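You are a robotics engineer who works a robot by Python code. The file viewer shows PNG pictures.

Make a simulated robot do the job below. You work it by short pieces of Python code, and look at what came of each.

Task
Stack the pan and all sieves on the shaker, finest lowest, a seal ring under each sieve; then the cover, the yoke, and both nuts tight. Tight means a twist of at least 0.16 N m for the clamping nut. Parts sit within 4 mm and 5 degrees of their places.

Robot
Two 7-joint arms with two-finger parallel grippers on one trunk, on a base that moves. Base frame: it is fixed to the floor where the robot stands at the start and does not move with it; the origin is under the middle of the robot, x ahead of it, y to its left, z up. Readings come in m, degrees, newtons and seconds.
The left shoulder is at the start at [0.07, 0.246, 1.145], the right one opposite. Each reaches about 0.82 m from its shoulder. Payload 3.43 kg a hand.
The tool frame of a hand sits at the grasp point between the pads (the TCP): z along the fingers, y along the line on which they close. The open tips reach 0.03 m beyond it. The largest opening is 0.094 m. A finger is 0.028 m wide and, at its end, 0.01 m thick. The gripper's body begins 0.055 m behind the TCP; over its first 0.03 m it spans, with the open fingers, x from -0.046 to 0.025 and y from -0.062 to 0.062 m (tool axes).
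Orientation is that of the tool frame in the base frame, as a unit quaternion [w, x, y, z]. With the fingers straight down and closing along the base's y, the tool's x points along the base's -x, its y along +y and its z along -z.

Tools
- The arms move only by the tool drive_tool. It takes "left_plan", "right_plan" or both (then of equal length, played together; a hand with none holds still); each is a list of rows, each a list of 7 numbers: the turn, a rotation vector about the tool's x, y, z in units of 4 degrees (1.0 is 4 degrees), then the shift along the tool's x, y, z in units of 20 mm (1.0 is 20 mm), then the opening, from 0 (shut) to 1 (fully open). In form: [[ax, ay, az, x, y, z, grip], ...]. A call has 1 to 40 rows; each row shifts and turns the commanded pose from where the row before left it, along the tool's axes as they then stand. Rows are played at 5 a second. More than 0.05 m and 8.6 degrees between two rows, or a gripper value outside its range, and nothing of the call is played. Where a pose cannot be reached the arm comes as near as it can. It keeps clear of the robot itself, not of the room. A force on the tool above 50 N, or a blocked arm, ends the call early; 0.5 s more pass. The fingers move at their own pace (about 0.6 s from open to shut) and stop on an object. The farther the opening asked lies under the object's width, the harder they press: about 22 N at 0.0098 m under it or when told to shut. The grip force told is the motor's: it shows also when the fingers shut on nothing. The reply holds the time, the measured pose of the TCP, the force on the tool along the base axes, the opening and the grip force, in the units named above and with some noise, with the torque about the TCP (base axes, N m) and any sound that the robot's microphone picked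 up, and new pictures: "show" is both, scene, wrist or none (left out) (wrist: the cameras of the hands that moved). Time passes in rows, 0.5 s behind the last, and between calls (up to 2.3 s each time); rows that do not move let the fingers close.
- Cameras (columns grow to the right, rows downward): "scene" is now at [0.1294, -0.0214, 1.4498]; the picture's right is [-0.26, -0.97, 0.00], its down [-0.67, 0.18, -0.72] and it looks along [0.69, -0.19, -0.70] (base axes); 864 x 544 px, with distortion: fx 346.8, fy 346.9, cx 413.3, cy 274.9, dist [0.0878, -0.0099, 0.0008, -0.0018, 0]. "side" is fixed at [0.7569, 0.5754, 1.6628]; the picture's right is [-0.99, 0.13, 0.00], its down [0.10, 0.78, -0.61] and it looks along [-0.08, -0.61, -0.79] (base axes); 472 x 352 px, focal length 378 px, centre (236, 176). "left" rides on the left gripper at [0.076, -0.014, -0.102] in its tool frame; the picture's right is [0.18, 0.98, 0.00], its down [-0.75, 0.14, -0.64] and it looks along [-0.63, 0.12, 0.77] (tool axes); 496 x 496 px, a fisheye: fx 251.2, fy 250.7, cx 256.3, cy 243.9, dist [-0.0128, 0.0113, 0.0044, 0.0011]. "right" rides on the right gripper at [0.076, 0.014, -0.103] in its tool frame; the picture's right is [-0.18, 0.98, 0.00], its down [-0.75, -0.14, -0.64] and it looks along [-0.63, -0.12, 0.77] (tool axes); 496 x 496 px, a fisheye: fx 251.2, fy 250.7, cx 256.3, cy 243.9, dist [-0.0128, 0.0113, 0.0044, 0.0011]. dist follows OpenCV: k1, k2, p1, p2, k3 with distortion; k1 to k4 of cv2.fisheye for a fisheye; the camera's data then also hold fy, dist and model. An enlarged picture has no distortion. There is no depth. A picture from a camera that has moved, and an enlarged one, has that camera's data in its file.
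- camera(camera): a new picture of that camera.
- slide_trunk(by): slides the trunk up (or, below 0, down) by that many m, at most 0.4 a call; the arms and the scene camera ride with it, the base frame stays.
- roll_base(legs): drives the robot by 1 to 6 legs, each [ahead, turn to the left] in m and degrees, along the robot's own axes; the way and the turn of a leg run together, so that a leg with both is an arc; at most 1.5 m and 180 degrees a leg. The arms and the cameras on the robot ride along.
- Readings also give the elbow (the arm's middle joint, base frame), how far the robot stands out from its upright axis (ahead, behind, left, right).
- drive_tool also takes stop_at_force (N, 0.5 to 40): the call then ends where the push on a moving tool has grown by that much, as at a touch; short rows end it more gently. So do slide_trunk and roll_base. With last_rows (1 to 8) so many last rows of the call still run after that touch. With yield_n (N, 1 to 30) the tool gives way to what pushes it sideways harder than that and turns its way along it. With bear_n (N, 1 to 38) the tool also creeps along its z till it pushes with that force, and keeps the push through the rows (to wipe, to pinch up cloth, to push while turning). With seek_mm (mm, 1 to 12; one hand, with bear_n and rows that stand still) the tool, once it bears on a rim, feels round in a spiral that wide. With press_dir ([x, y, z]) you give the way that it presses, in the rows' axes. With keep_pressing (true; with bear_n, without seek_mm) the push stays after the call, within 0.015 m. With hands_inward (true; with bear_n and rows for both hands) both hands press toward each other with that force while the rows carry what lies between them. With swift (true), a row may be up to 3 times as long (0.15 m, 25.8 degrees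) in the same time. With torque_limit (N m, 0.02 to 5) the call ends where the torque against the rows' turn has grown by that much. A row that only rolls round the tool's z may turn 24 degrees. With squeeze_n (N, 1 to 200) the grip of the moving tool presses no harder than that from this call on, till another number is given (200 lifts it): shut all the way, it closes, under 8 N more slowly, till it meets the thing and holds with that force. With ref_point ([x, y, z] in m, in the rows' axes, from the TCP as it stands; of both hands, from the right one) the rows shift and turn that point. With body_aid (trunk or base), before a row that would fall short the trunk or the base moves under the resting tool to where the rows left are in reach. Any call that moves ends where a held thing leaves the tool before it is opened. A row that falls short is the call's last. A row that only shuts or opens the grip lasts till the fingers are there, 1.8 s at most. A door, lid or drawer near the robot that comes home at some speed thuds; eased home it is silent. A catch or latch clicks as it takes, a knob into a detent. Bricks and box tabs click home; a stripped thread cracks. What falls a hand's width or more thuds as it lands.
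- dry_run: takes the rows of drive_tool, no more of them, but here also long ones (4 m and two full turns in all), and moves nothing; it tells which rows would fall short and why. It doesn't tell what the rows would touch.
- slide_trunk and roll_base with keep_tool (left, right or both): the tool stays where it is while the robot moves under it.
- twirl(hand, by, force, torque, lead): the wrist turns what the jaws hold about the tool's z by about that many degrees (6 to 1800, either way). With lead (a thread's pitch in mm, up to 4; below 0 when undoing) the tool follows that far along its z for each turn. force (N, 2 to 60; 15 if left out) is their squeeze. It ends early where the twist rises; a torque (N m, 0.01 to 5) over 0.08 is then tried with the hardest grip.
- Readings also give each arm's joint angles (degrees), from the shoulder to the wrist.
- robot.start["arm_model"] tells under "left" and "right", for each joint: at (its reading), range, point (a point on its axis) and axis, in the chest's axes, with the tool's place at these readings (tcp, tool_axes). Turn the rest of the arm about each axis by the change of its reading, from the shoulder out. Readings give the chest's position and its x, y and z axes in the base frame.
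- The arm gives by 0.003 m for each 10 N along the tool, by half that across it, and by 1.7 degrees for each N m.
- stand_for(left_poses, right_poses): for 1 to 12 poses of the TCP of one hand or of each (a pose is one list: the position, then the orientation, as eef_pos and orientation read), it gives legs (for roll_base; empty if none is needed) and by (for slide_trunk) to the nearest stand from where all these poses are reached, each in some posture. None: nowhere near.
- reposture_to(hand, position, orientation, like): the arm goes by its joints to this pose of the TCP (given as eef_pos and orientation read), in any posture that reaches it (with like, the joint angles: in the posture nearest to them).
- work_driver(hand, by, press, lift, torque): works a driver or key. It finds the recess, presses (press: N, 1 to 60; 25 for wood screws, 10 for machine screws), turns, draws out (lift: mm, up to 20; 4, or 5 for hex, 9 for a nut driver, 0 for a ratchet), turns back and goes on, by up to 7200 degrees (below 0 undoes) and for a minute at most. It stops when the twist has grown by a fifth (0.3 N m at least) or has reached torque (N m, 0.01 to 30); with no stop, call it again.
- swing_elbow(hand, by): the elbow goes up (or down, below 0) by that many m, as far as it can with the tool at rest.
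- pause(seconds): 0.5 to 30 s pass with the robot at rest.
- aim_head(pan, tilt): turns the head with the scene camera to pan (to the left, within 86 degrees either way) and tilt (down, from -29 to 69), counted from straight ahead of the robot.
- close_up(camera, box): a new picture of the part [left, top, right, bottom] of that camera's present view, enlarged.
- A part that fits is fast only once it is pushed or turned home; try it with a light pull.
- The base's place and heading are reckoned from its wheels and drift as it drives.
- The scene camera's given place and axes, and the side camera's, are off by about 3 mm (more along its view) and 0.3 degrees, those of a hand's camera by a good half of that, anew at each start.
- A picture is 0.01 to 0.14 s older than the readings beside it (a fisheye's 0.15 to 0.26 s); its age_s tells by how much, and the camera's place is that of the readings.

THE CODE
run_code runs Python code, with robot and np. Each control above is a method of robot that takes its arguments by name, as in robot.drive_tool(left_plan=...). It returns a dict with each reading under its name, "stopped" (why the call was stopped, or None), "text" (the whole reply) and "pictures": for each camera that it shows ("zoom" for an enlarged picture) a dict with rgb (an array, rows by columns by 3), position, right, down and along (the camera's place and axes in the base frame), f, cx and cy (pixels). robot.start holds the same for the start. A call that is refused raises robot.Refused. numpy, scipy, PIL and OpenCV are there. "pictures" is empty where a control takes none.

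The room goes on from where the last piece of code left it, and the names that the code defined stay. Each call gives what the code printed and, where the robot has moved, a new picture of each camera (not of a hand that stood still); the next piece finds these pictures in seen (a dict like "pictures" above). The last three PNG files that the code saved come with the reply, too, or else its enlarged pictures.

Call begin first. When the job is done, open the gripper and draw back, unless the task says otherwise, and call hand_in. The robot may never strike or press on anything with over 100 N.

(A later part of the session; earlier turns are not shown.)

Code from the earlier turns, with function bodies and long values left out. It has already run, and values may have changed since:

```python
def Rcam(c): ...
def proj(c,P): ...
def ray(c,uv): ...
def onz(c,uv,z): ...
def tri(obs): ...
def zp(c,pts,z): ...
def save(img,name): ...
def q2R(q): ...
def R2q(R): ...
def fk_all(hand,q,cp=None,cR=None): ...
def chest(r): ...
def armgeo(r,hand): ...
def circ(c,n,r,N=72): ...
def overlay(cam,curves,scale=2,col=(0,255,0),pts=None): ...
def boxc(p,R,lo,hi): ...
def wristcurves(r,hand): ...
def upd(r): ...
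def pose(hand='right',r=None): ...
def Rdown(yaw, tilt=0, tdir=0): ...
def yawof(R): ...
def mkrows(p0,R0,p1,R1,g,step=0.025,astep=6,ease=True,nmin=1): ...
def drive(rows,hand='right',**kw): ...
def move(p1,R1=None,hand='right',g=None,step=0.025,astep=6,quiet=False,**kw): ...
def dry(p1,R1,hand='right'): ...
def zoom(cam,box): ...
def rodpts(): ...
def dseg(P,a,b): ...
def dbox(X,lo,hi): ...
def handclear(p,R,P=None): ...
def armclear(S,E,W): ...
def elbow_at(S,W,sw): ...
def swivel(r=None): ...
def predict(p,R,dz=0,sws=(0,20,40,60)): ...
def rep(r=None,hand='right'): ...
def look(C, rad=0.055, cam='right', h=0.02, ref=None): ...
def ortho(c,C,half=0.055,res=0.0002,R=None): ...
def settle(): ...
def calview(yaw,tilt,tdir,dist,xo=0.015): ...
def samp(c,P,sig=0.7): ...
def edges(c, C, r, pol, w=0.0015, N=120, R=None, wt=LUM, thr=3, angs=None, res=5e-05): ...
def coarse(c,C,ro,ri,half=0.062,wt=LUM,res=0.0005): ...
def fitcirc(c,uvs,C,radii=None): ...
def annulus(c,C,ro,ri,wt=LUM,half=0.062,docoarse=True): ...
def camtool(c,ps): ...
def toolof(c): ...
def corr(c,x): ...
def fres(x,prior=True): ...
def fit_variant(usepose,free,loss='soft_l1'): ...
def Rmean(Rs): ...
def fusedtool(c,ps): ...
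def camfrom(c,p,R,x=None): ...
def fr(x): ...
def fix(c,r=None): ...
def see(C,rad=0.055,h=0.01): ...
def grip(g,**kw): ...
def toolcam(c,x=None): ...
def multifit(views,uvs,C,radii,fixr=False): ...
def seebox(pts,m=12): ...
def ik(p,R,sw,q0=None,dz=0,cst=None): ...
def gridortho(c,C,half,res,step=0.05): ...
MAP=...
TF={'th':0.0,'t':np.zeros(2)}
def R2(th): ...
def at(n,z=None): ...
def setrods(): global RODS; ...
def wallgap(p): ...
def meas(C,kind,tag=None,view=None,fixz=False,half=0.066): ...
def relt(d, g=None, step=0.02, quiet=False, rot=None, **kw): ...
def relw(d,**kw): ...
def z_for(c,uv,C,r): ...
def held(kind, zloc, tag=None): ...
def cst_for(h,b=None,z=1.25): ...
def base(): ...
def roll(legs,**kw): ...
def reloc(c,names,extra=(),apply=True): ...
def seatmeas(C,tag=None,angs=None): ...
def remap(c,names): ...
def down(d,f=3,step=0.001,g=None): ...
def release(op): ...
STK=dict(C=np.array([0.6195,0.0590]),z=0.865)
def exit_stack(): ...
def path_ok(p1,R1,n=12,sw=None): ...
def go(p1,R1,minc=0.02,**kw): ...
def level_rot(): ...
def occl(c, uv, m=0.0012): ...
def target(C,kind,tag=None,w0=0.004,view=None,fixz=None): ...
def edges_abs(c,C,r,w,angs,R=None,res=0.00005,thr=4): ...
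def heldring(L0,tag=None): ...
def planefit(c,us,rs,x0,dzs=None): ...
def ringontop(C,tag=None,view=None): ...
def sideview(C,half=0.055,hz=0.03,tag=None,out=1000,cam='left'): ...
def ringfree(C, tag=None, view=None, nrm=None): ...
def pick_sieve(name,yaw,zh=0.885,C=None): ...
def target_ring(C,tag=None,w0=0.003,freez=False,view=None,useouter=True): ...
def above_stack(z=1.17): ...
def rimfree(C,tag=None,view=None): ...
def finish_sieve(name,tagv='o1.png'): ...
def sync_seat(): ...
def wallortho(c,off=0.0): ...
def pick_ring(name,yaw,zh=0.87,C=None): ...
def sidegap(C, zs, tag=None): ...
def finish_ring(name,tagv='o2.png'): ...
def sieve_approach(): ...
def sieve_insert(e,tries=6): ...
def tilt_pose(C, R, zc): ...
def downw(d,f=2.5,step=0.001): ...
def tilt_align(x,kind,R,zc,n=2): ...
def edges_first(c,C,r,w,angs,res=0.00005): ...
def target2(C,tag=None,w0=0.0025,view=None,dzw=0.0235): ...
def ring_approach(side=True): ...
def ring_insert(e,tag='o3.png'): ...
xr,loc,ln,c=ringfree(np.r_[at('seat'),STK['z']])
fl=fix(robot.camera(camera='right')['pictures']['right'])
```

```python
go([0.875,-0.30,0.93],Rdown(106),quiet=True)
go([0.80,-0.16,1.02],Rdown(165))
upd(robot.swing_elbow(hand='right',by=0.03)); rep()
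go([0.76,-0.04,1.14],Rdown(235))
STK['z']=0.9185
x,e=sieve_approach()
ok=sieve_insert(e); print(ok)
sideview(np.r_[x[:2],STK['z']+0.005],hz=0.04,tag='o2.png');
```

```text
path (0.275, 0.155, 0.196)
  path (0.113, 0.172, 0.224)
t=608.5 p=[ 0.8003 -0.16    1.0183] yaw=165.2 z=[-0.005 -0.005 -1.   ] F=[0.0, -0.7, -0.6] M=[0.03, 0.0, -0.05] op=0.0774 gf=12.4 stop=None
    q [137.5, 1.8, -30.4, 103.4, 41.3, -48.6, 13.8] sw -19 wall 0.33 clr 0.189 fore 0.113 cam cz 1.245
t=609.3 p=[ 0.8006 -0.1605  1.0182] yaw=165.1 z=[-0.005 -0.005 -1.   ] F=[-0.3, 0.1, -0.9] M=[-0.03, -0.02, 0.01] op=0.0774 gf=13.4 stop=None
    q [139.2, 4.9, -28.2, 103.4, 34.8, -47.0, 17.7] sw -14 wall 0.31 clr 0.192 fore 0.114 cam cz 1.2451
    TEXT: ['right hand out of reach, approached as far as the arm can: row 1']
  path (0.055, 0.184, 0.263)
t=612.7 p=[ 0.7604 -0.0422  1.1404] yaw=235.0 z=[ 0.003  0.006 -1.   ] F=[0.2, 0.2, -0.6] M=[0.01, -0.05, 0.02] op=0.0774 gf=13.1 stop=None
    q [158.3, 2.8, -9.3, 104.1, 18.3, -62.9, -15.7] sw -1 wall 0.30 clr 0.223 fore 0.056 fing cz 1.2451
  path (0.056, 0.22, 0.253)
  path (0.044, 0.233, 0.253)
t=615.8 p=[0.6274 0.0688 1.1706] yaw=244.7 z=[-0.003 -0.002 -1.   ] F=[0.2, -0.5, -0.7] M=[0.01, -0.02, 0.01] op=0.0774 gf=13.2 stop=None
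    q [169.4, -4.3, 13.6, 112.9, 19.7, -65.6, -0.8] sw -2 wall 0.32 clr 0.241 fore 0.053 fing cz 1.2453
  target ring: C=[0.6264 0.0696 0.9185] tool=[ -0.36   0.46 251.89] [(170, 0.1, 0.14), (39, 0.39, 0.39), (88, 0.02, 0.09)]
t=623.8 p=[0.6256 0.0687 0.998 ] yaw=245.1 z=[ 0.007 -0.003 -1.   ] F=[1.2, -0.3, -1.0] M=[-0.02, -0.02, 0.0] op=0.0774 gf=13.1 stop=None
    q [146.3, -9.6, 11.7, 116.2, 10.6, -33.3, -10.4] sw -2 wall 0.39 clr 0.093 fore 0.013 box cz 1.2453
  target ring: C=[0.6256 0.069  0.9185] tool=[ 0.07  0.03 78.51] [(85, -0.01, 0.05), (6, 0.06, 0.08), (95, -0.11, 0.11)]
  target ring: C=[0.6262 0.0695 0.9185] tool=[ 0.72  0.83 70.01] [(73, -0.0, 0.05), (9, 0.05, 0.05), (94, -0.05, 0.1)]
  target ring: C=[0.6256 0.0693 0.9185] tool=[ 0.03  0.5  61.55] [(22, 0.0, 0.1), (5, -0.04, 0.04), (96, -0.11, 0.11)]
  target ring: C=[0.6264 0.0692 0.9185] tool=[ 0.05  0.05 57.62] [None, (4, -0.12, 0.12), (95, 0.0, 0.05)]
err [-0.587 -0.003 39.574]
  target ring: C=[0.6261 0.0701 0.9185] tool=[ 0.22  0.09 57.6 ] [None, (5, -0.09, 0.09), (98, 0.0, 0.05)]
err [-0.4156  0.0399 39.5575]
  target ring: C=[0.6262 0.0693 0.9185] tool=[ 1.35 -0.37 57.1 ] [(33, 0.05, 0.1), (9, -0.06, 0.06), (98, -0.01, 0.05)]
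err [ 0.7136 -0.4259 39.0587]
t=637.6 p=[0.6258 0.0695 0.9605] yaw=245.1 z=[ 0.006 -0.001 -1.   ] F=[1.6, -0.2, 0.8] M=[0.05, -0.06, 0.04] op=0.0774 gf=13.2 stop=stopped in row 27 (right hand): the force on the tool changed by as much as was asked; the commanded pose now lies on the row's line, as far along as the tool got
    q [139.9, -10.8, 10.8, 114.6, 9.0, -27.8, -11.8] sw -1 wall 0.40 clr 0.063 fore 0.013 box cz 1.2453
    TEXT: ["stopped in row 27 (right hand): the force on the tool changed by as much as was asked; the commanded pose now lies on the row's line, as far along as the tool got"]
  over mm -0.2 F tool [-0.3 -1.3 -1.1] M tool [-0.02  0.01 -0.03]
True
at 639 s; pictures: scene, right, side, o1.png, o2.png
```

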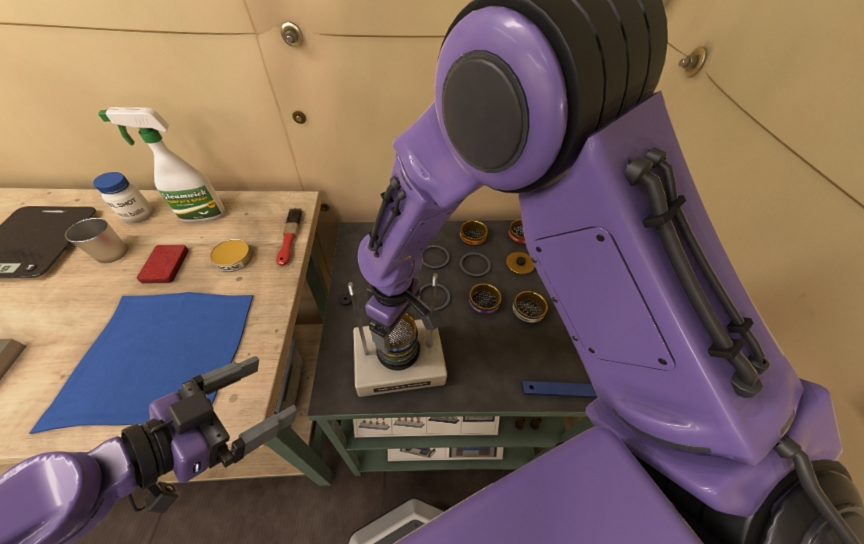

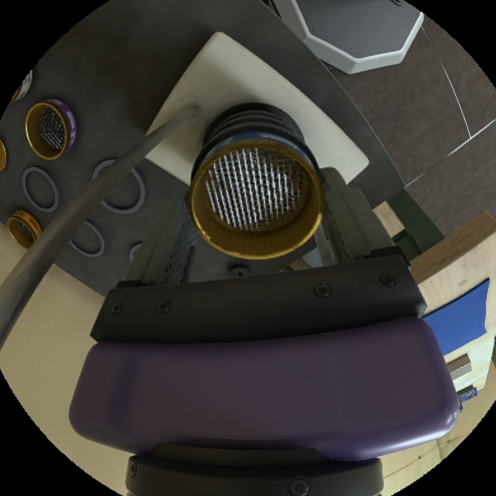

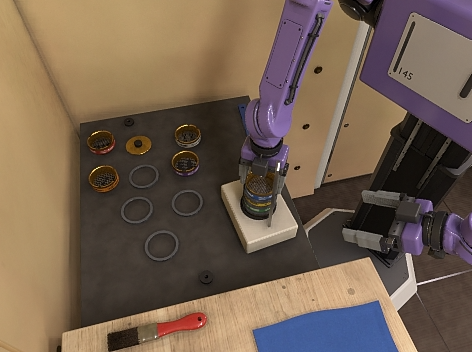

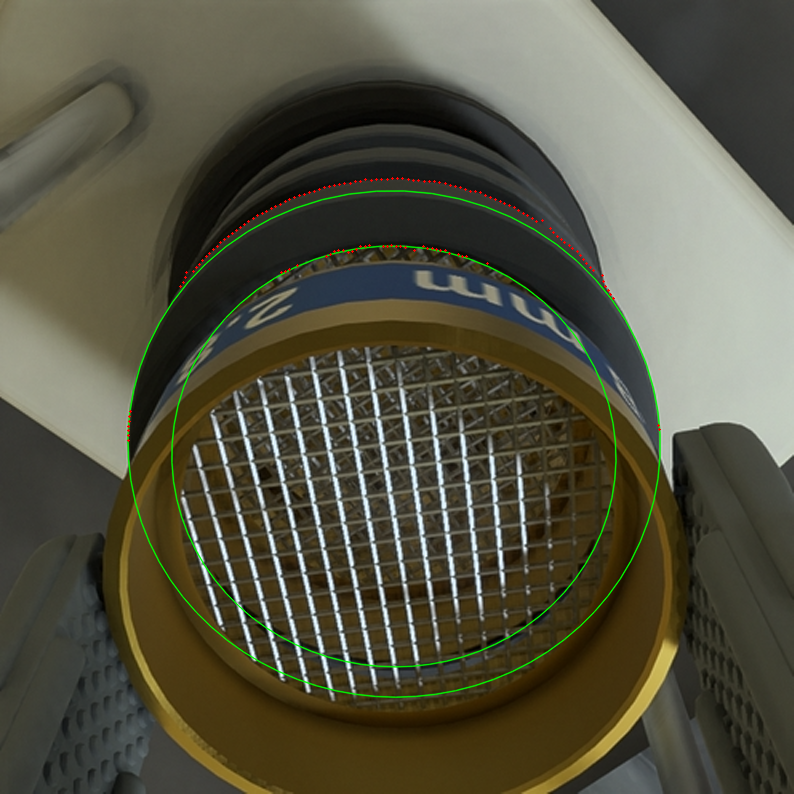

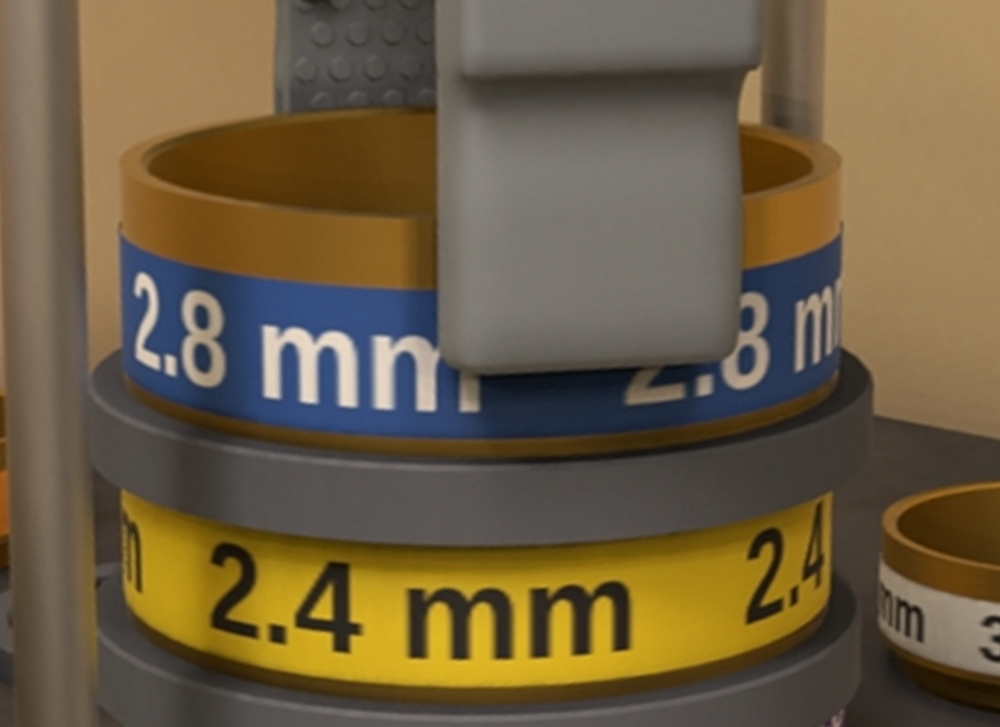

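```python
s_=np.array(MAP['seat'])+[0.0008,0]; MAP['rodL']=tuple(s_+[-0.017,0.0652]); MAP['rodR']=tuple(s_-[-0.017,0.0652]); setrods()
finish_sieve('blue','o2.png'); sync_seat(); exit_stack(); STK['z']=0.9428
go(at('D',1.157),Rdown(244),g=1.0)
HL=pick_ring('D',252)
```

```text
t=640.2 p=[0.6272 0.0703 0.9614] yaw=245.2 z=[ 0.007 -0.003 -1.   ] F=[-0.6, -1.0, 0.0] M=[0.02, -0.02, -0.03] op=0.0892 gf=0.0 stop=None
    q [139.9, -10.9, 10.9, 114.5, 9.1, -27.9, -11.7] sw -2 wall 0.40 clr 0.063 fore 0.016 box cz 1.2453
  rim: [0.6263 0.0697 0.9433] lean [0.03 0.09] e=0.044 n=206 tool=[ 0.67 -0.25 17.69]
  rim: [0.6262 0.0691 0.9437] lean [0.08 0.05] e=0.044 n=237 tool=[ 1.11  0.23 51.02]
  rise over ring mm 25.186017871181466
t=649.6 p=[0.6283 0.0666 1.1558] yaw=244.8 z=[-0.     0.004 -1.   ] F=[0.8, 0.1, 0.5] M=[0.0, 0.04, -0.01] op=0.0892 gf=0.0 stop=None
    q [168.0, -3.0, 13.8, 114.4, 17.0, -62.2, -1.1] sw -1 wall 0.32 clr 0.228 fore 0.042 fing cz 1.2453
  path (0.042, 0.221, 0.28)
t=652.1 p=[0.8111 0.0074 1.1569] yaw=243.9 z=[-0.009 -0.001 -1.   ] F=[0.1, 1.3, 0.0] M=[0.01, -0.02, -0.03] op=0.0944 gf=0.1 stop=None
    q [147.8, 9.2, -0.2, 84.6, 12.6, -74.8, -11.4] sw 8 wall 0.29 clr 0.245 fore 0.106 fing cz 1.2453
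  path (0.097, 0.063, 0.255)
t=655.4 p=[0.8149 0.0093 0.8695] yaw=251.8 z=[ 0.008 -0.004 -1.   ] F=[-1.1, -0.7, -1.0] M=[-0.02, 0.01, -0.02] op=0.0944 gf=0.1 stop=None
    q [110.7, 10.2, 2.4, 76.2, -0.8, -40.0, -28.1] sw 6 wall 0.33 clr 0.07 fore 0.098 body cz 1.2453
  meas ring: C=[0.8169 0.008  0.7863] (at given z [0.8167 0.0076], r 41.74 34.86) e=0.056/0.058 n=223 tool=[ 1.38 -0.63 83.12]
  meas ring: C=[0.8166 0.0076 0.7852] (at given z [0.8163 0.007 ], r 41.68 34.77) e=0.074/0.091 n=217 tool=[-0.46 -0.03 39.81]
  meas ring: C=[0.8166 0.0078 0.7855] (at given z [0.8167 0.008 ], r 42.12 35.17) e=0.069/0.075 n=218 tool=[-0.51  0.87 34.43]
t=663.3 p=[0.8175 0.0086 0.8108] yaw=251.8 z=[ 0.006 -0.005 -1.   ] F=[0.2, -0.4, -0.4] M=[0.01, 0.05, -0.02] op=0.0944 gf=0.0 stop=stopped in row 12 (right hand): the force on the tool changed by as much as was asked; the commanded pose now lies on the row's line, as far along as the tool got
    q [99.9, 10.3, 3.8, 67.3, -1.0, -38.0, -29.5] sw 6 wall 0.33 clr 0.047 fore 0.101 body cz 1.2453
    TEXT: ["stopped in row 12 (right hand): the force on the tool changed by as much as was asked; the commanded pose now lies on the row's line, as far along as the tool got"]
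  meas ring: C=[0.8165 0.0081 0.7861] (at given z [0.8167 0.0084], r 42.22 35.24) e=0.064/0.078 n=219 tool=[ 0.18  1.02 24.88]
t=666.3 p=[0.8166 0.0062 0.8117] yaw=252.2 z=[ 0.006 -0.005 -1.   ] F=[0.4, 0.7, 0.4] M=[-0.03, 0.0, 0.03] op=0.085 gf=11.3 stop=None
    q [100.0, 10.4, 3.8, 67.5, -1.3, -37.9, -29.9] sw 6 wall 0.33 clr 0.048 fore 0.1 body cz 1.2453
  held ring: level fit [-0.55  0.22 24.57] e=0.136 n=207; free fit [-0.62  0.   24.8 ] lean x,y [ 0.32 -0.51] e=0.095
at 669 s; pictures: scene, right, side, o2.png, o1.png
```

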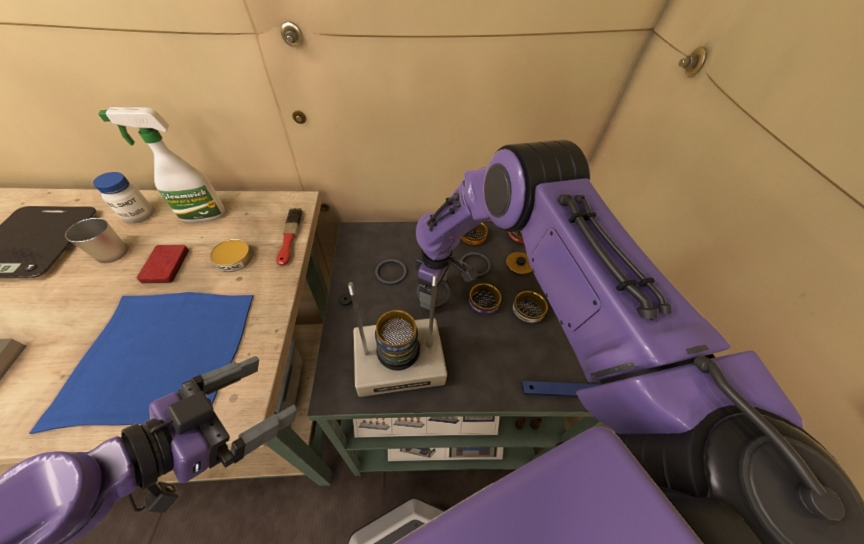

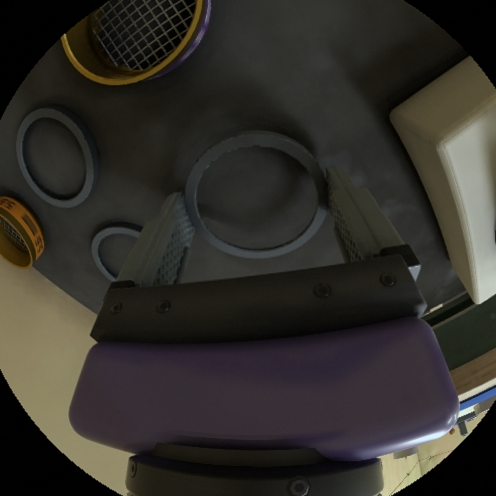

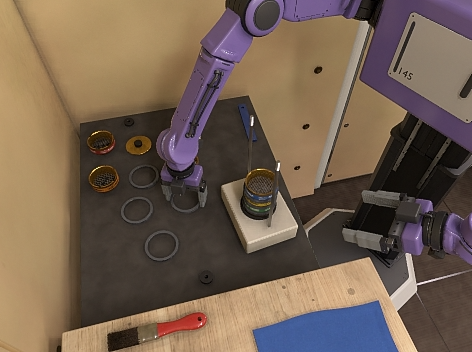

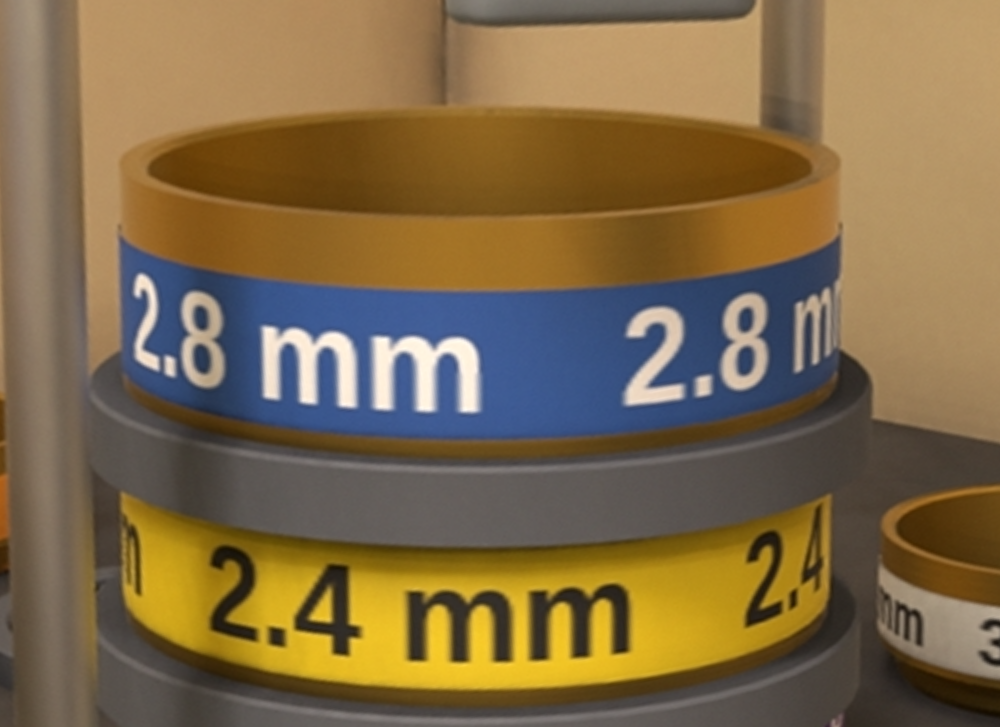

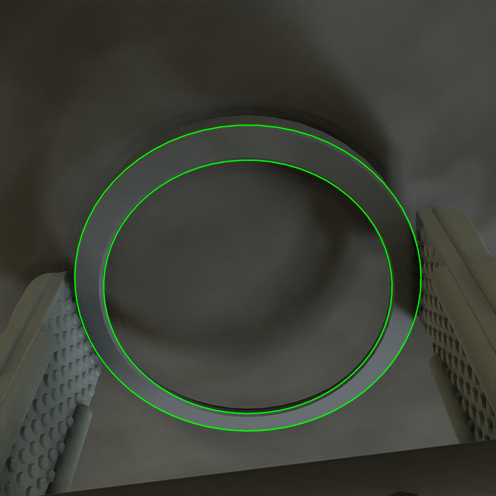

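```python
x,e=ring_approach()
ok=ring_insert(e); print(ok)
```

```text
path (0.1, 0.046, 0.257)
  path (0.046, 0.223, 0.244)
t=675.0 p=[0.6232 0.0727 1.1586] yaw=244.7 z=[ 0.002  0.001 -1.   ] F=[-0.6, 0.0, -0.4] M=[-0.04, 0.03, 0.0] op=0.085 gf=11.5 stop=None
    q [168.1, -3.1, 14.9, 113.9, 16.9, -62.8, 0.6] sw 0 wall 0.32 clr 0.231 fore 0.044 fing cz 1.2453
  target sieve: C=[0.6253 0.0696 0.9475] e=0.046 n=181 in=181 tool=[  2.6   -2.67 210.83]
t=682.4 p=[0.6288 0.0706 1.0042] yaw=244.8 z=[ 0.001  0.003 -1.   ] F=[-0.5, -0.3, 0.6] M=[0.0, 0.02, 0.02] op=0.085 gf=10.8 stop=None
    q [146.7, -7.9, 12.3, 115.9, 8.3, -34.7, -7.9] sw 0 wall 0.38 clr 0.096 fore 0.019 box cz 1.2453
  ring: [0.6287 0.0716 0.9795] lean [ 0.03 -0.43] e=0.056 n=107,67 tool=[-0.44 -0.01 24.46]
  target2: C=[0.6266 0.07   0.9438] tool=[ 1.92  1.33 60.14] [(171, 0.0, 0.05), (70, -0.04, 0.12)]
  target2: C=[0.6253 0.0695 0.9434] tool=[-1.08 -0.37 50.68] [(175, 0.01, 0.06), (70, -0.01, 0.04)]
  target2: C=[0.6258 0.0699 0.9422] tool=[-0.6  -0.23 42.98] [(153, -0.0, 0.06), (70, -0.02, 0.05)]
  target2: C=[0.6257 0.0705 0.9424] tool=[-0.5  -0.32 39.21] [(126, 0.0, 0.05), (70, -0.0, 0.05)]
err [-0.0566 -0.308  14.7566]
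t=692.6 p=[0.6265 0.0693 0.9691] yaw=244.7 z=[-0.006 -0.002 -1.   ] F=[-0.3, 0.8, 1.2] M=[0.03, -0.01, -0.01] op=0.085 gf=11.2 stop=stopped in row 21 (right hand): the force on the tool changed by as much as was asked; the commanded pose now lies on the row's line, as far along as the tool got
    q [140.8, -8.8, 11.4, 114.6, 6.9, -29.7, -9.2] sw 1 wall 0.39 clr 0.066 fore 0.018 box cz 1.2453
    TEXT: ["stopped in row 21 (right hand): the force on the tool changed by as much as was asked; the commanded pose now lies on the row's line, as far along as the tool got"]
  ring: [0.6272 0.07   0.9447] lean [ 0.5  -0.31] e=0.056 n=105,74 tool=[-0.48 -0.02 24.49]
  over mm 0.1 F tool [ 0.4 -0.4 -0.7] M tool [0.06 0.03 0.02] lean tool [ 0.1 -0.6]
True
at 694 s; pictures: scene, right, side, o1.png, o2.png, o3.png
```

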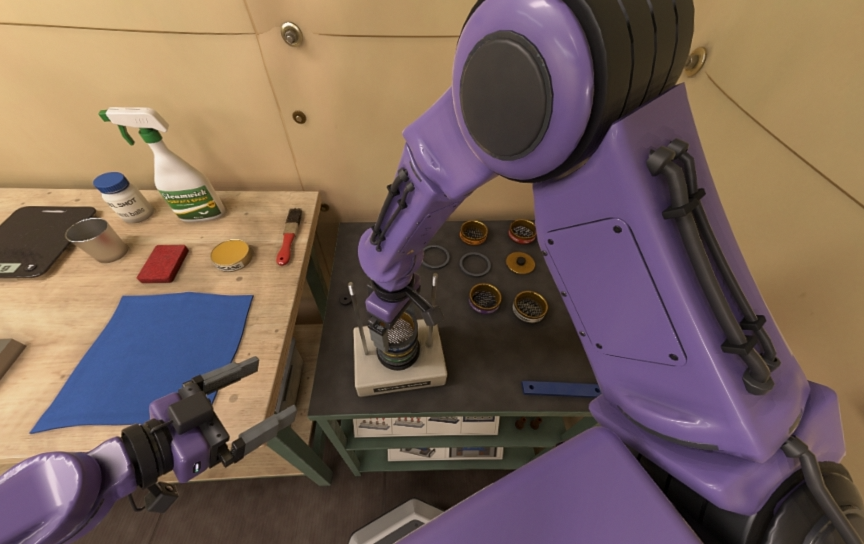

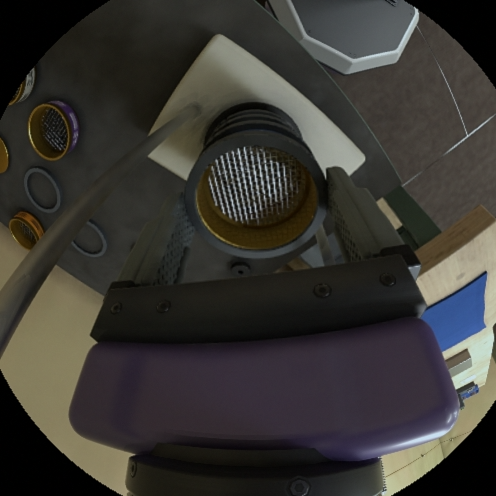

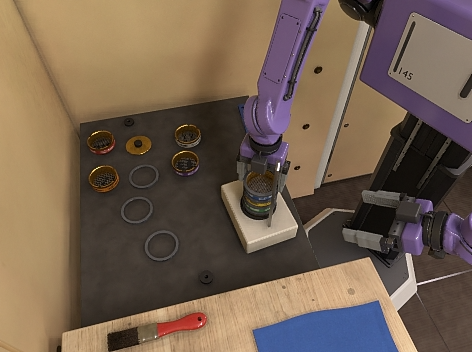

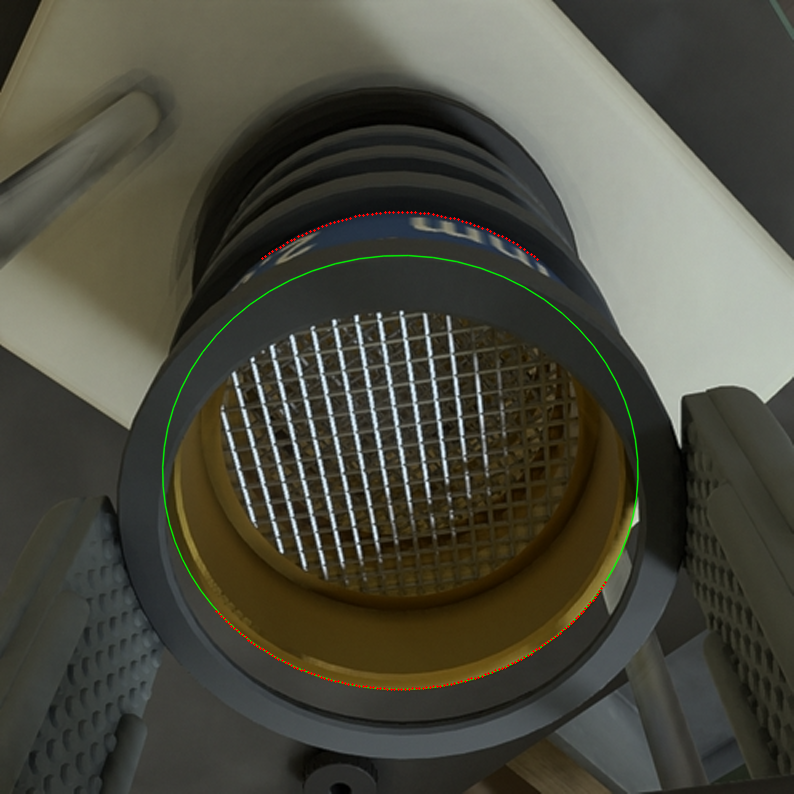

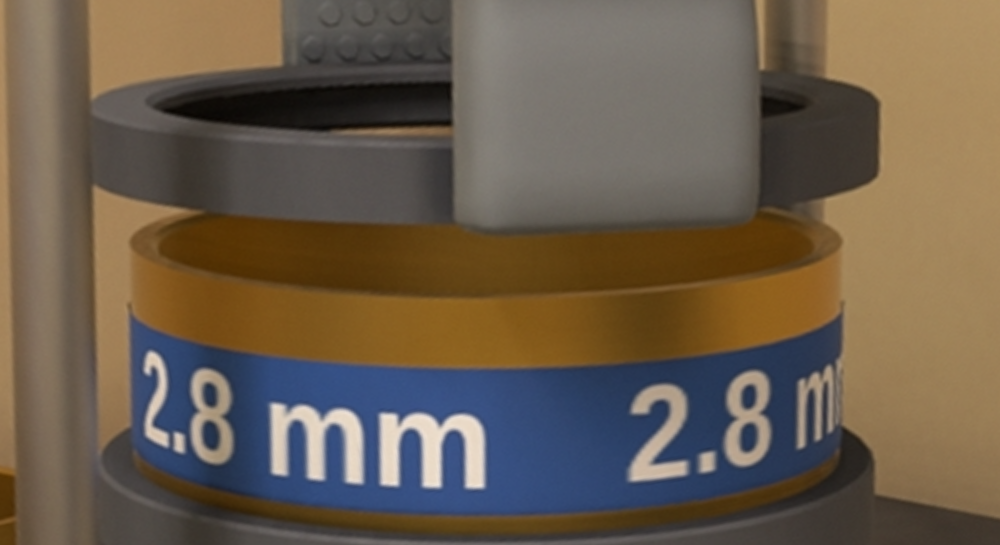

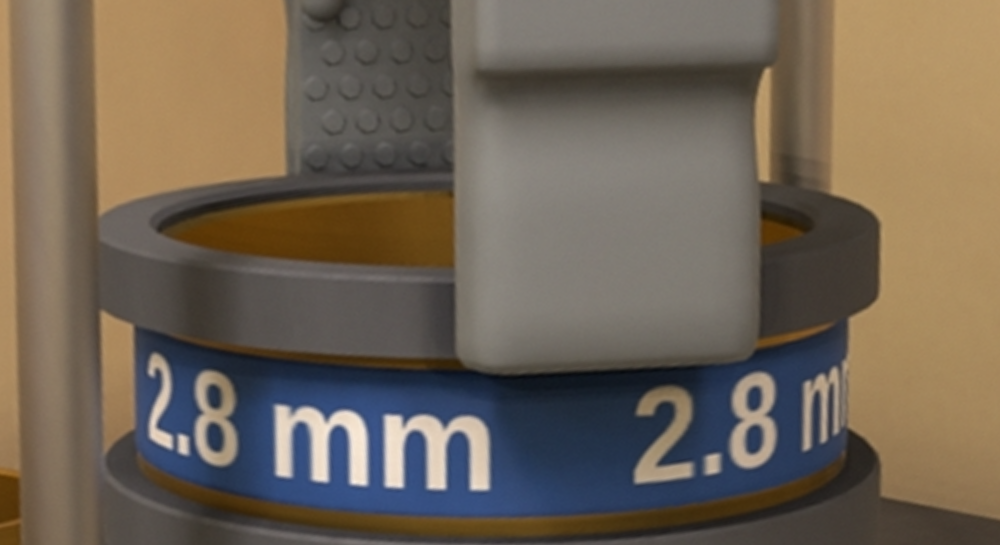

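```python
finish_ring('ring4'); exit_stack(); STK['z']=0.9446
go([0.76,-0.03,1.157],Rdown(240),g=1.0); go(at('white',1.02),Rdown(230))
HL=pick_sieve('white',230)
```

```text
t=695.1 p=[0.6246 0.0699 0.9693] yaw=244.7 z=[-0.006 -0.002 -1.   ] F=[0.3, 0.4, 0.4] M=[-0.01, 0.02, -0.03] op=0.094 gf=0.1 stop=None
    q [140.9, -8.9, 11.5, 114.7, 6.9, -29.6, -9.2] sw 0 wall 0.39 clr 0.067 fore 0.016 box cz 1.2453
  ring: [0.6257 0.0693 0.944 ] lean [-0.12 -0.47] e=0.053 n=149,75 tool=[-0.67 -0.2  58.85]
  ring top over rim mm 1.1563075323665073
t=704.0 p=[0.6243 0.0711 1.1576] yaw=244.7 z=[ 0.002  0.001 -1.   ] F=[-0.2, -1.0, -0.2] M=[0.01, -0.01, -0.03] op=0.094 gf=0.1 stop=None
    q [167.7, -2.2, 15.1, 113.8, 15.5, -62.7, 1.2] sw 1 wall 0.31 clr 0.23 fore 0.044 fing cz 1.2453
  path (0.033, 0.222, 0.25)
t=706.4 p=[ 0.762  -0.0312  1.1532] yaw=240.1 z=[-0.002 -0.001 -1.   ] F=[-0.7, -0.7, 0.4] M=[0.03, 0.0, -0.02] op=0.094 gf=0.1 stop=None
    q [159.2, 10.2, -2.9, 101.7, 8.3, -67.1, -9.8] sw 8 wall 0.27 clr 0.235 fore 0.061 fing cz 1.2453
  path (0.061, 0.219, 0.144)
t=709.4 p=[ 0.8078 -0.2275  1.0209] yaw=230.2 z=[ 0.  0. -1.] F=[0.4, 0.6, 0.5] M=[-0.01, 0.0, 0.01] op=0.094 gf=0.0 stop=None
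    q [151.7, 29.8, -24.5, 102.4, -5.8, -47.0, -27.3] sw 12 wall 0.18 clr 0.256 fore 0.213 body cz 1.2453
  path (0.213, 0.21, 0.127)
t=711.4 p=[ 0.8058 -0.2263  0.8839] yaw=230.2 z=[ 0.  0. -1.] F=[-0.7, -0.1, 0.3] M=[0.0, -0.03, -0.03] op=0.094 gf=0.1 stop=None
    q [127.5, 36.3, -15.2, 94.6, -10.6, -30.5, -31.1] sw 9 wall 0.18 clr 0.216 fore 0.211 body cz 1.2453
  meas sieve: C=[ 0.8089 -0.2326  0.8123] (at given z [ 0.8087 -0.2327], r 37.87 34.74) e=0.112/0.043 n=232 tool=[ 3.34 -6.01 72.24]
  meas sieve: C=[ 0.8084 -0.2314  0.8121] (at given z [ 0.8083 -0.2315], r 37.85 34.63) e=0.115/0.040 n=239 tool=[-0.64  0.45 42.13]
  meas sieve: C=[ 0.809  -0.2324  0.8104] (at given z [ 0.8081 -0.2331], r 37.36 34.21) e=0.099/0.036 n=230 tool=[ 0.67 -1.29 16.55]
t=719.2 p=[ 0.8083 -0.2335  0.8291] yaw=230.1 z=[-0.003  0.001 -1.   ] F=[0.6, -0.4, 1.8] M=[0.02, 0.0, 0.01] op=0.075 gf=13.7 stop=None
    q [115.3, 39.3, -9.1, 87.1, -11.1, -27.2, -33.1] sw 8 wall 0.18 clr 0.214 fore 0.219 body cz 1.2453
  held sieve: level fit [-0.14  0.01 17.01] e=0.035 n=227; free fit [-0.1   0.02 16.91] lean x,y [-0.11 -0.01] e=0.034
at 722 s; pictures: scene, right, side, o2.png, o1.png
```

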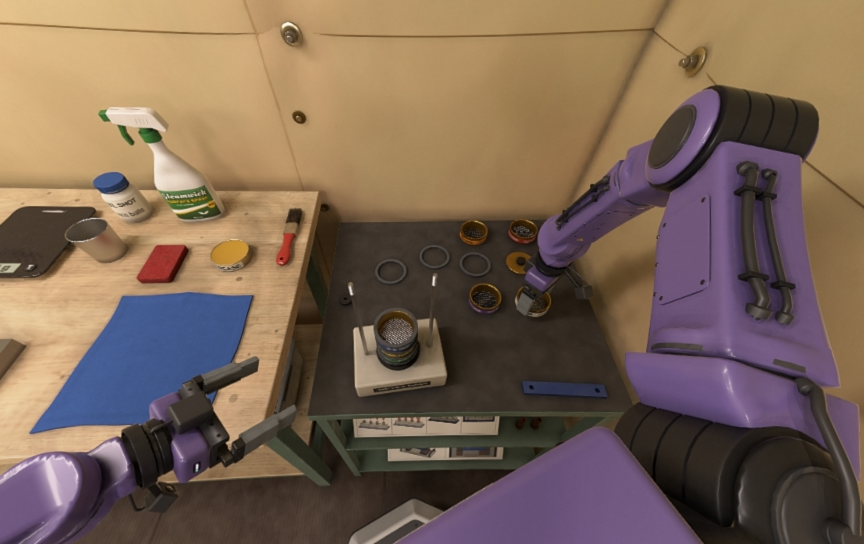

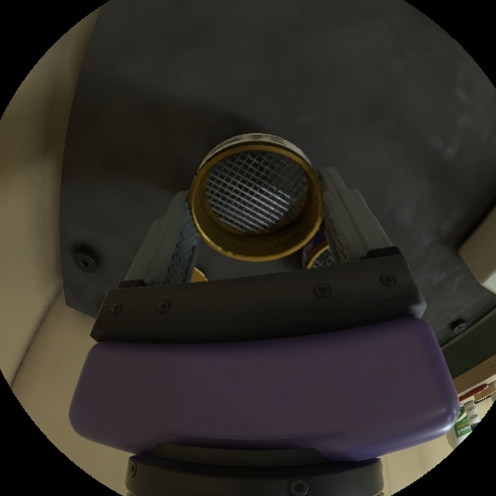

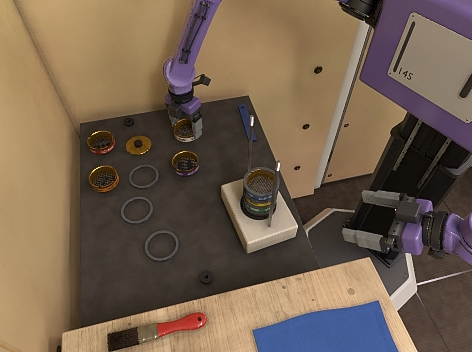

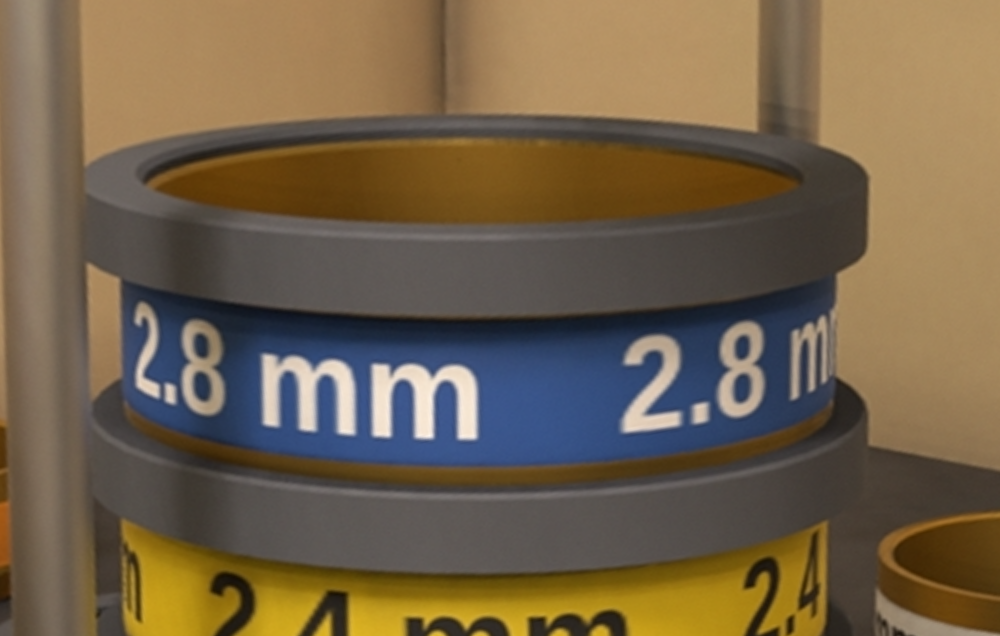

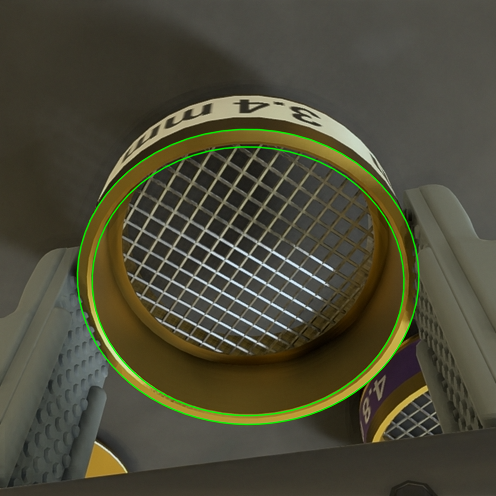

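```python
go(at('white',0.93),Rdown(230),quiet=True); go([0.77,-0.05,1.14],Rdown(240))
x,e=sieve_approach()
ok=sieve_insert(e); print(ok)
if ok:
    finish_sieve('white','o2.png'); sync_seat()
else: sideview(np.r_[x[:2],STK['z']+0.005],hz=0.04,tag='o2.png')
```

```text
path (0.213, 0.204, 0.136)
  path (0.071, 0.194, 0.131)
t=726.5 p=[ 0.7693 -0.0507  1.1363] yaw=240.0 z=[ 0.008 -0.002 -1.   ] F=[-0.2, -0.2, -1.0] M=[0.03, 0.01, 0.02] op=0.075 gf=13.3 stop=None
    q [158.6, 11.6, -5.3, 103.2, 5.9, -63.4, -12.6] sw 9 wall 0.26 clr 0.228 fore 0.071 fing cz 1.2453
  path (0.071, 0.224, 0.212)
  path (0.043, 0.233, 0.212)
t=729.8 p=[0.6234 0.0691 1.1684] yaw=245.1 z=[-0.004 -0.005 -1.   ] F=[-0.3, -0.1, -0.4] M=[0.02, 0.02, -0.01] op=0.075 gf=13.4 stop=None
    q [168.9, -2.0, 15.2, 113.4, 16.6, -65.3, 1.6] sw 1 wall 0.31 clr 0.238 fore 0.051 fing cz 1.2453
  target ring: C=[0.626  0.0696 0.9446] tool=[ -1.96  -3.44 224.  ] [(168, 0.04, 0.09), (44, 0.5, 0.5), (88, -0.05, 0.07)]
t=736.7 p=[0.6258 0.0689 1.0259] yaw=245.1 z=[-0.001 -0.003 -1.   ] F=[-0.1, 0.4, -0.9] M=[0.03, 0.0, 0.02] op=0.075 gf=13.2 stop=None
    q [150.4, -6.8, 13.1, 116.8, 8.1, -38.2, -6.2] sw 0 wall 0.37 clr 0.115 fore 0.018 box cz 1.2453
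  target ring: C=[0.6261 0.0697 0.9446] tool=[-0.19  1.05 81.06] [(88, -0.01, 0.07), (10, 0.09, 0.09), (83, 0.03, 0.04)]
  target ring: C=[0.6261 0.0692 0.9446] tool=[ 0.59  0.01 67.61] [(75, -0.01, 0.08), (11, -0.05, 0.05), (94, -0.01, 0.04)]
  target ring: C=[0.6268 0.0701 0.9446] tool=[ 0.39  0.23 62.46] [(63, -0.01, 0.08), (9, 0.06, 0.07), (93, -0.02, 0.06)]
  target ring: C=[0.6265 0.0696 0.9446] tool=[ 0.66  0.15 57.08] [(45, 0.01, 0.05), (6, 0.02, 0.08), (94, -0.0, 0.05)]
err [ 0.8034  0.1382 40.0681]
  target ring: C=[0.6261 0.07   0.9446] tool=[-0.24 -0.12 55.76] [None, (3, -0.06, 0.06), (96, 0.0, 0.05)]
err [-0.0993 -0.1359 38.75  ]
t=748.8 p=[0.6254 0.0686 0.9857] yaw=245.1 z=[ 0.001  0.006 -1.   ] F=[1.3, -0.3, 0.2] M=[-0.05, -0.01, 0.04] op=0.075 gf=13.3 stop=stopped in row 26 (right hand): the force on the tool changed by as much as was asked; the commanded pose now lies on the row's line, as far along as the tool got
    q [143.9, -8.0, 12.2, 116.0, 6.2, -31.2, -8.1] sw 1 wall 0.38 clr 0.08 fore 0.018 box cz 1.2453
    TEXT: ["stopped in row 26 (right hand): the force on the tool changed by as much as was asked; the commanded pose now lies on the row's line, as far along as the tool got"]
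  over mm -0.2 F tool [ 0.7 -0.6 -0.5] M tool [ 0.04  0.01 -0.  ]
True
t=751.5 p=[0.6255 0.0696 0.9861] yaw=245.1 z=[ 0.001  0.006 -1.   ] F=[-0.8, 0.5, 0.5] M=[0.01, -0.02, 0.02] op=0.0905 gf=0.1 stop=None
    q [144.0, -8.1, 12.3, 116.1, 6.2, -31.1, -8.0] sw 1 wall 0.38 clr 0.081 fore 0.017 box cz 1.2453
  rim: [0.6264 0.0697 0.9691] lean [0.07 0.16] e=0.049 n=208 tool=[-0.74 -0.98 16.64]
  rim: [0.6248 0.0692 0.9693] lean [0.25 0.2 ] e=0.045 n=240 tool=[ 0.16  0.93 50.95]
  rise over ring mm 24.69268185009488
at 754 s; pictures: scene, right, side, o1.png, o2.png
```

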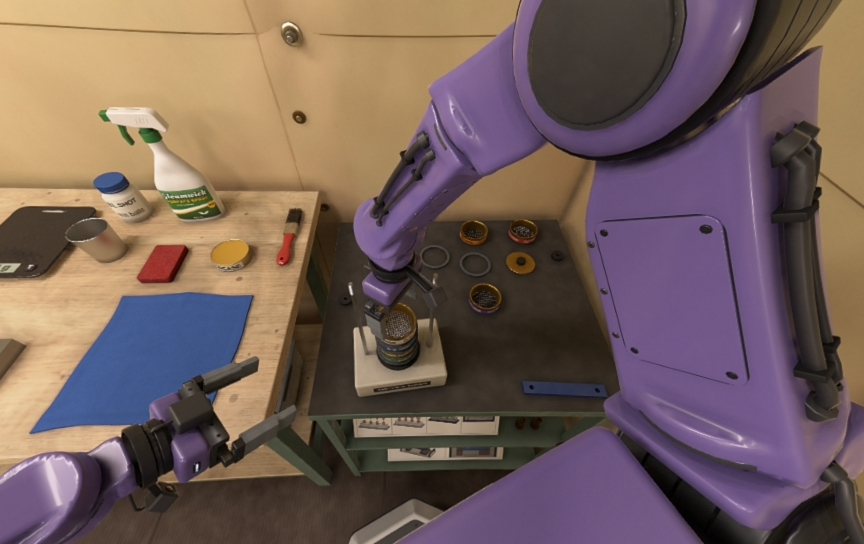

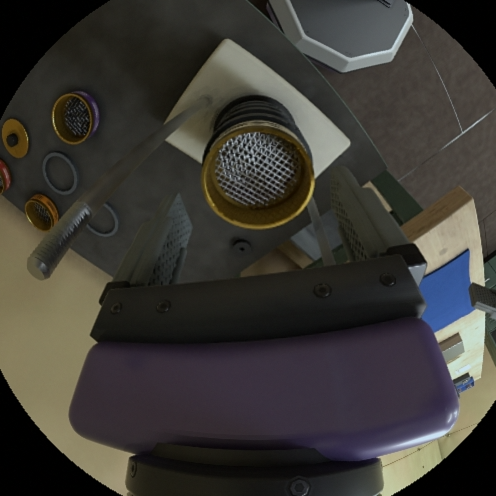

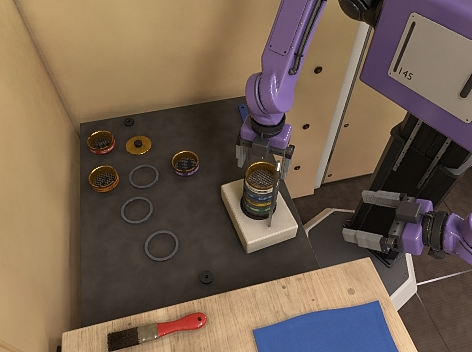

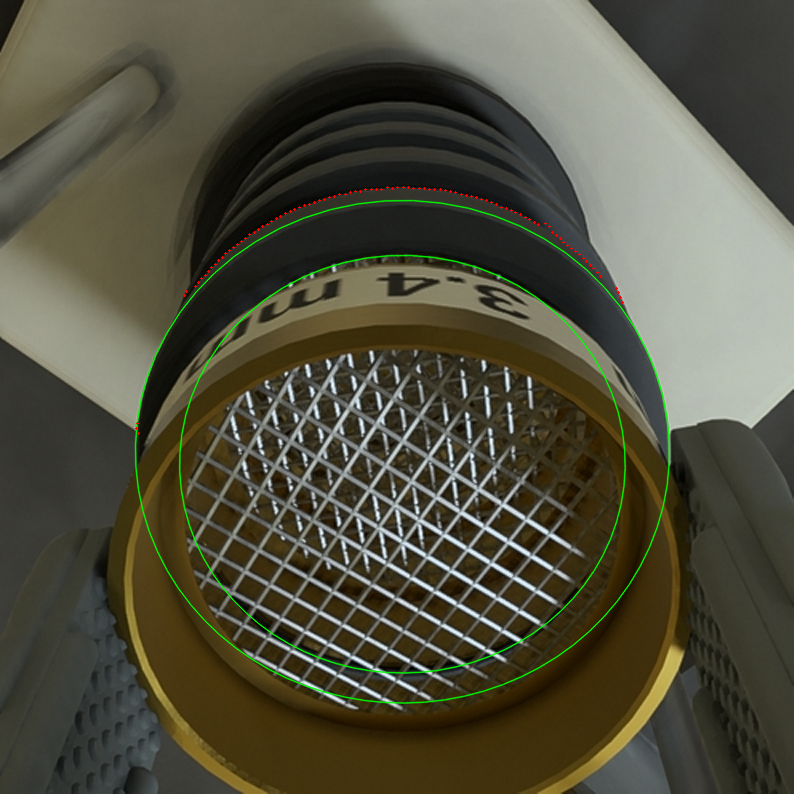

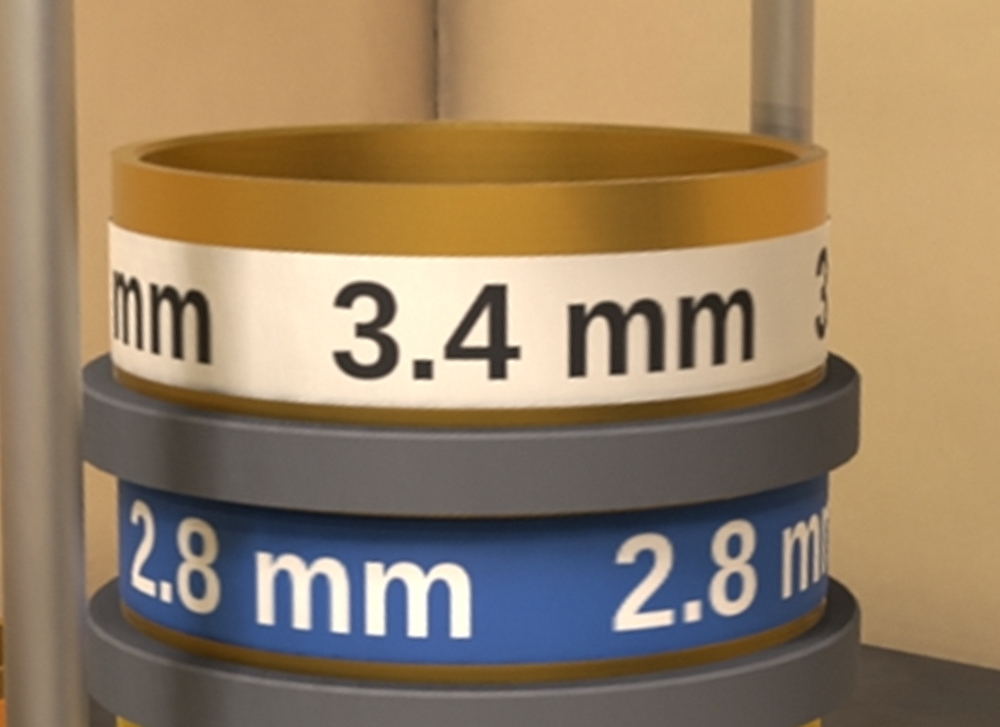

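```python
STK['z']=0.9688; exit_stack()
go([0.80,0.0,1.157],Rdown(225),g=1.0); go([0.86,-0.04,1.06],Rdown(195))
roll([[0,33]],keep_tool='right'); settle()
fl=fix(robot.camera(camera='right')['pictures']['right'])
reloc(fl,['B','C','E','purple'])
remap(fl,['red','orange','purple'])
def tilt_pose(C,R,zc,inset=0.004):
    h=R[:,0].copy(); h[2]=0; h/=np.linalg.norm(h)
    return np.r_[C[:2],zc]+h*inset-R@np.array([0.014,0,0.03])
S=swivel()[1]
for n in ('red','orange'):
    d=at(n)-S[:2]; a=np.degrees(np.arctan2(d[1],d[0])); Rr=Rdown(180+a,35,a); print(n,a,predict(tilt_pose(at(n),Rr,0.7915,0.006),Rr))
```

```text
t=759.7 p=[0.6252 0.0707 1.1547] yaw=244.7 z=[ 0.003 -0.001 -1.   ] F=[-0.7, 0.1, 0.1] M=[0.02, -0.03, -0.01] op=0.0905 gf=0.1 stop=None
    q [167.2, -1.9, 15.3, 113.9, 14.6, -62.2, 1.7] sw 2 wall 0.31 clr 0.227 fore 0.042 fing cz 1.2453
  path (0.04, 0.22, 0.266)
t=762.2 p=[ 0.7988 -0.0008  1.1562] yaw=225.0 z=[-0.002 -0.001 -1.   ] F=[0.0, -0.1, 0.2] M=[0.01, -0.04, 0.02] op=0.0941 gf=0.1 stop=None
    q [150.7, 6.8, -3.2, 89.2, 15.2, -72.1, 4.2] sw 4 wall 0.30 clr 0.242 fore 0.106 fing cz 1.2453
  path (0.106, 0.199, 0.253)
t=764.4 p=[ 0.8602 -0.0421  1.0622] yaw=194.9 z=[-0.     0.002 -1.   ] F=[-0.3, -0.3, -0.2] M=[0.02, -0.01, 0.01] op=0.0941 gf=0.0 stop=None
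    q [134.5, 8.7, -11.3, 80.0, 19.6, -63.0, 19.4] sw -3 wall 0.31 clr 0.203 fore 0.119 cam cz 1.2453
t=770.4 p=[ 0.8615 -0.0353  1.0615] yaw=195.6 z=[ 0.003  0.005 -1.   ] F=[0.1, 0.4, 0.1] M=[0.0, -0.01, 0.0] op=0.0941 gf=0.1 stop=None
    q [163.6, 28.0, -57.0, 104.7, 12.8, -50.0, 3.0] sw 0 wall 0.37 clr 0.206 upper 0.118 cam cz 1.2453
    base [0.1772, -0.0408, 66.2] [0.439, 0.272, 0.59, 0.683]
  reloc [ 1.582   0.0043 -0.0014] {'B': [-0.3, 0.0], 'C': [0.6, -0.1], 'E': [-1.5, -0.2], 'purple': [0.9, 0.3]}
red (1.065, -0.237) [ 1.063  -0.2374]
orange (1.046, -0.103) [ 1.0407 -0.0964]
purple (0.813, -0.129) [ 0.812 -0.129]
red -11.800693759623936 ['reach 0.596', (np.float64(0.3), 'cam'), (0, (np.float64(0.116), 'elbow')), (20, (np.float64(0.132), 'upper')), (40, (np.float64(0.142), 'upper')), (60, (np.float64(0.146), 'upper'))]
orange 0.6152896730502548 ['reach 0.561', (np.float64(0.227), 'cam'), (0, (np.float64(0.108), 'elbow')), (20, (np.float64(0.126), 'upper')), (40, (np.float64(0.136), 'upper')), (60, (np.float64(0.141), 'upper'))]
at 771 s; pictures: scene, right, left, side
```

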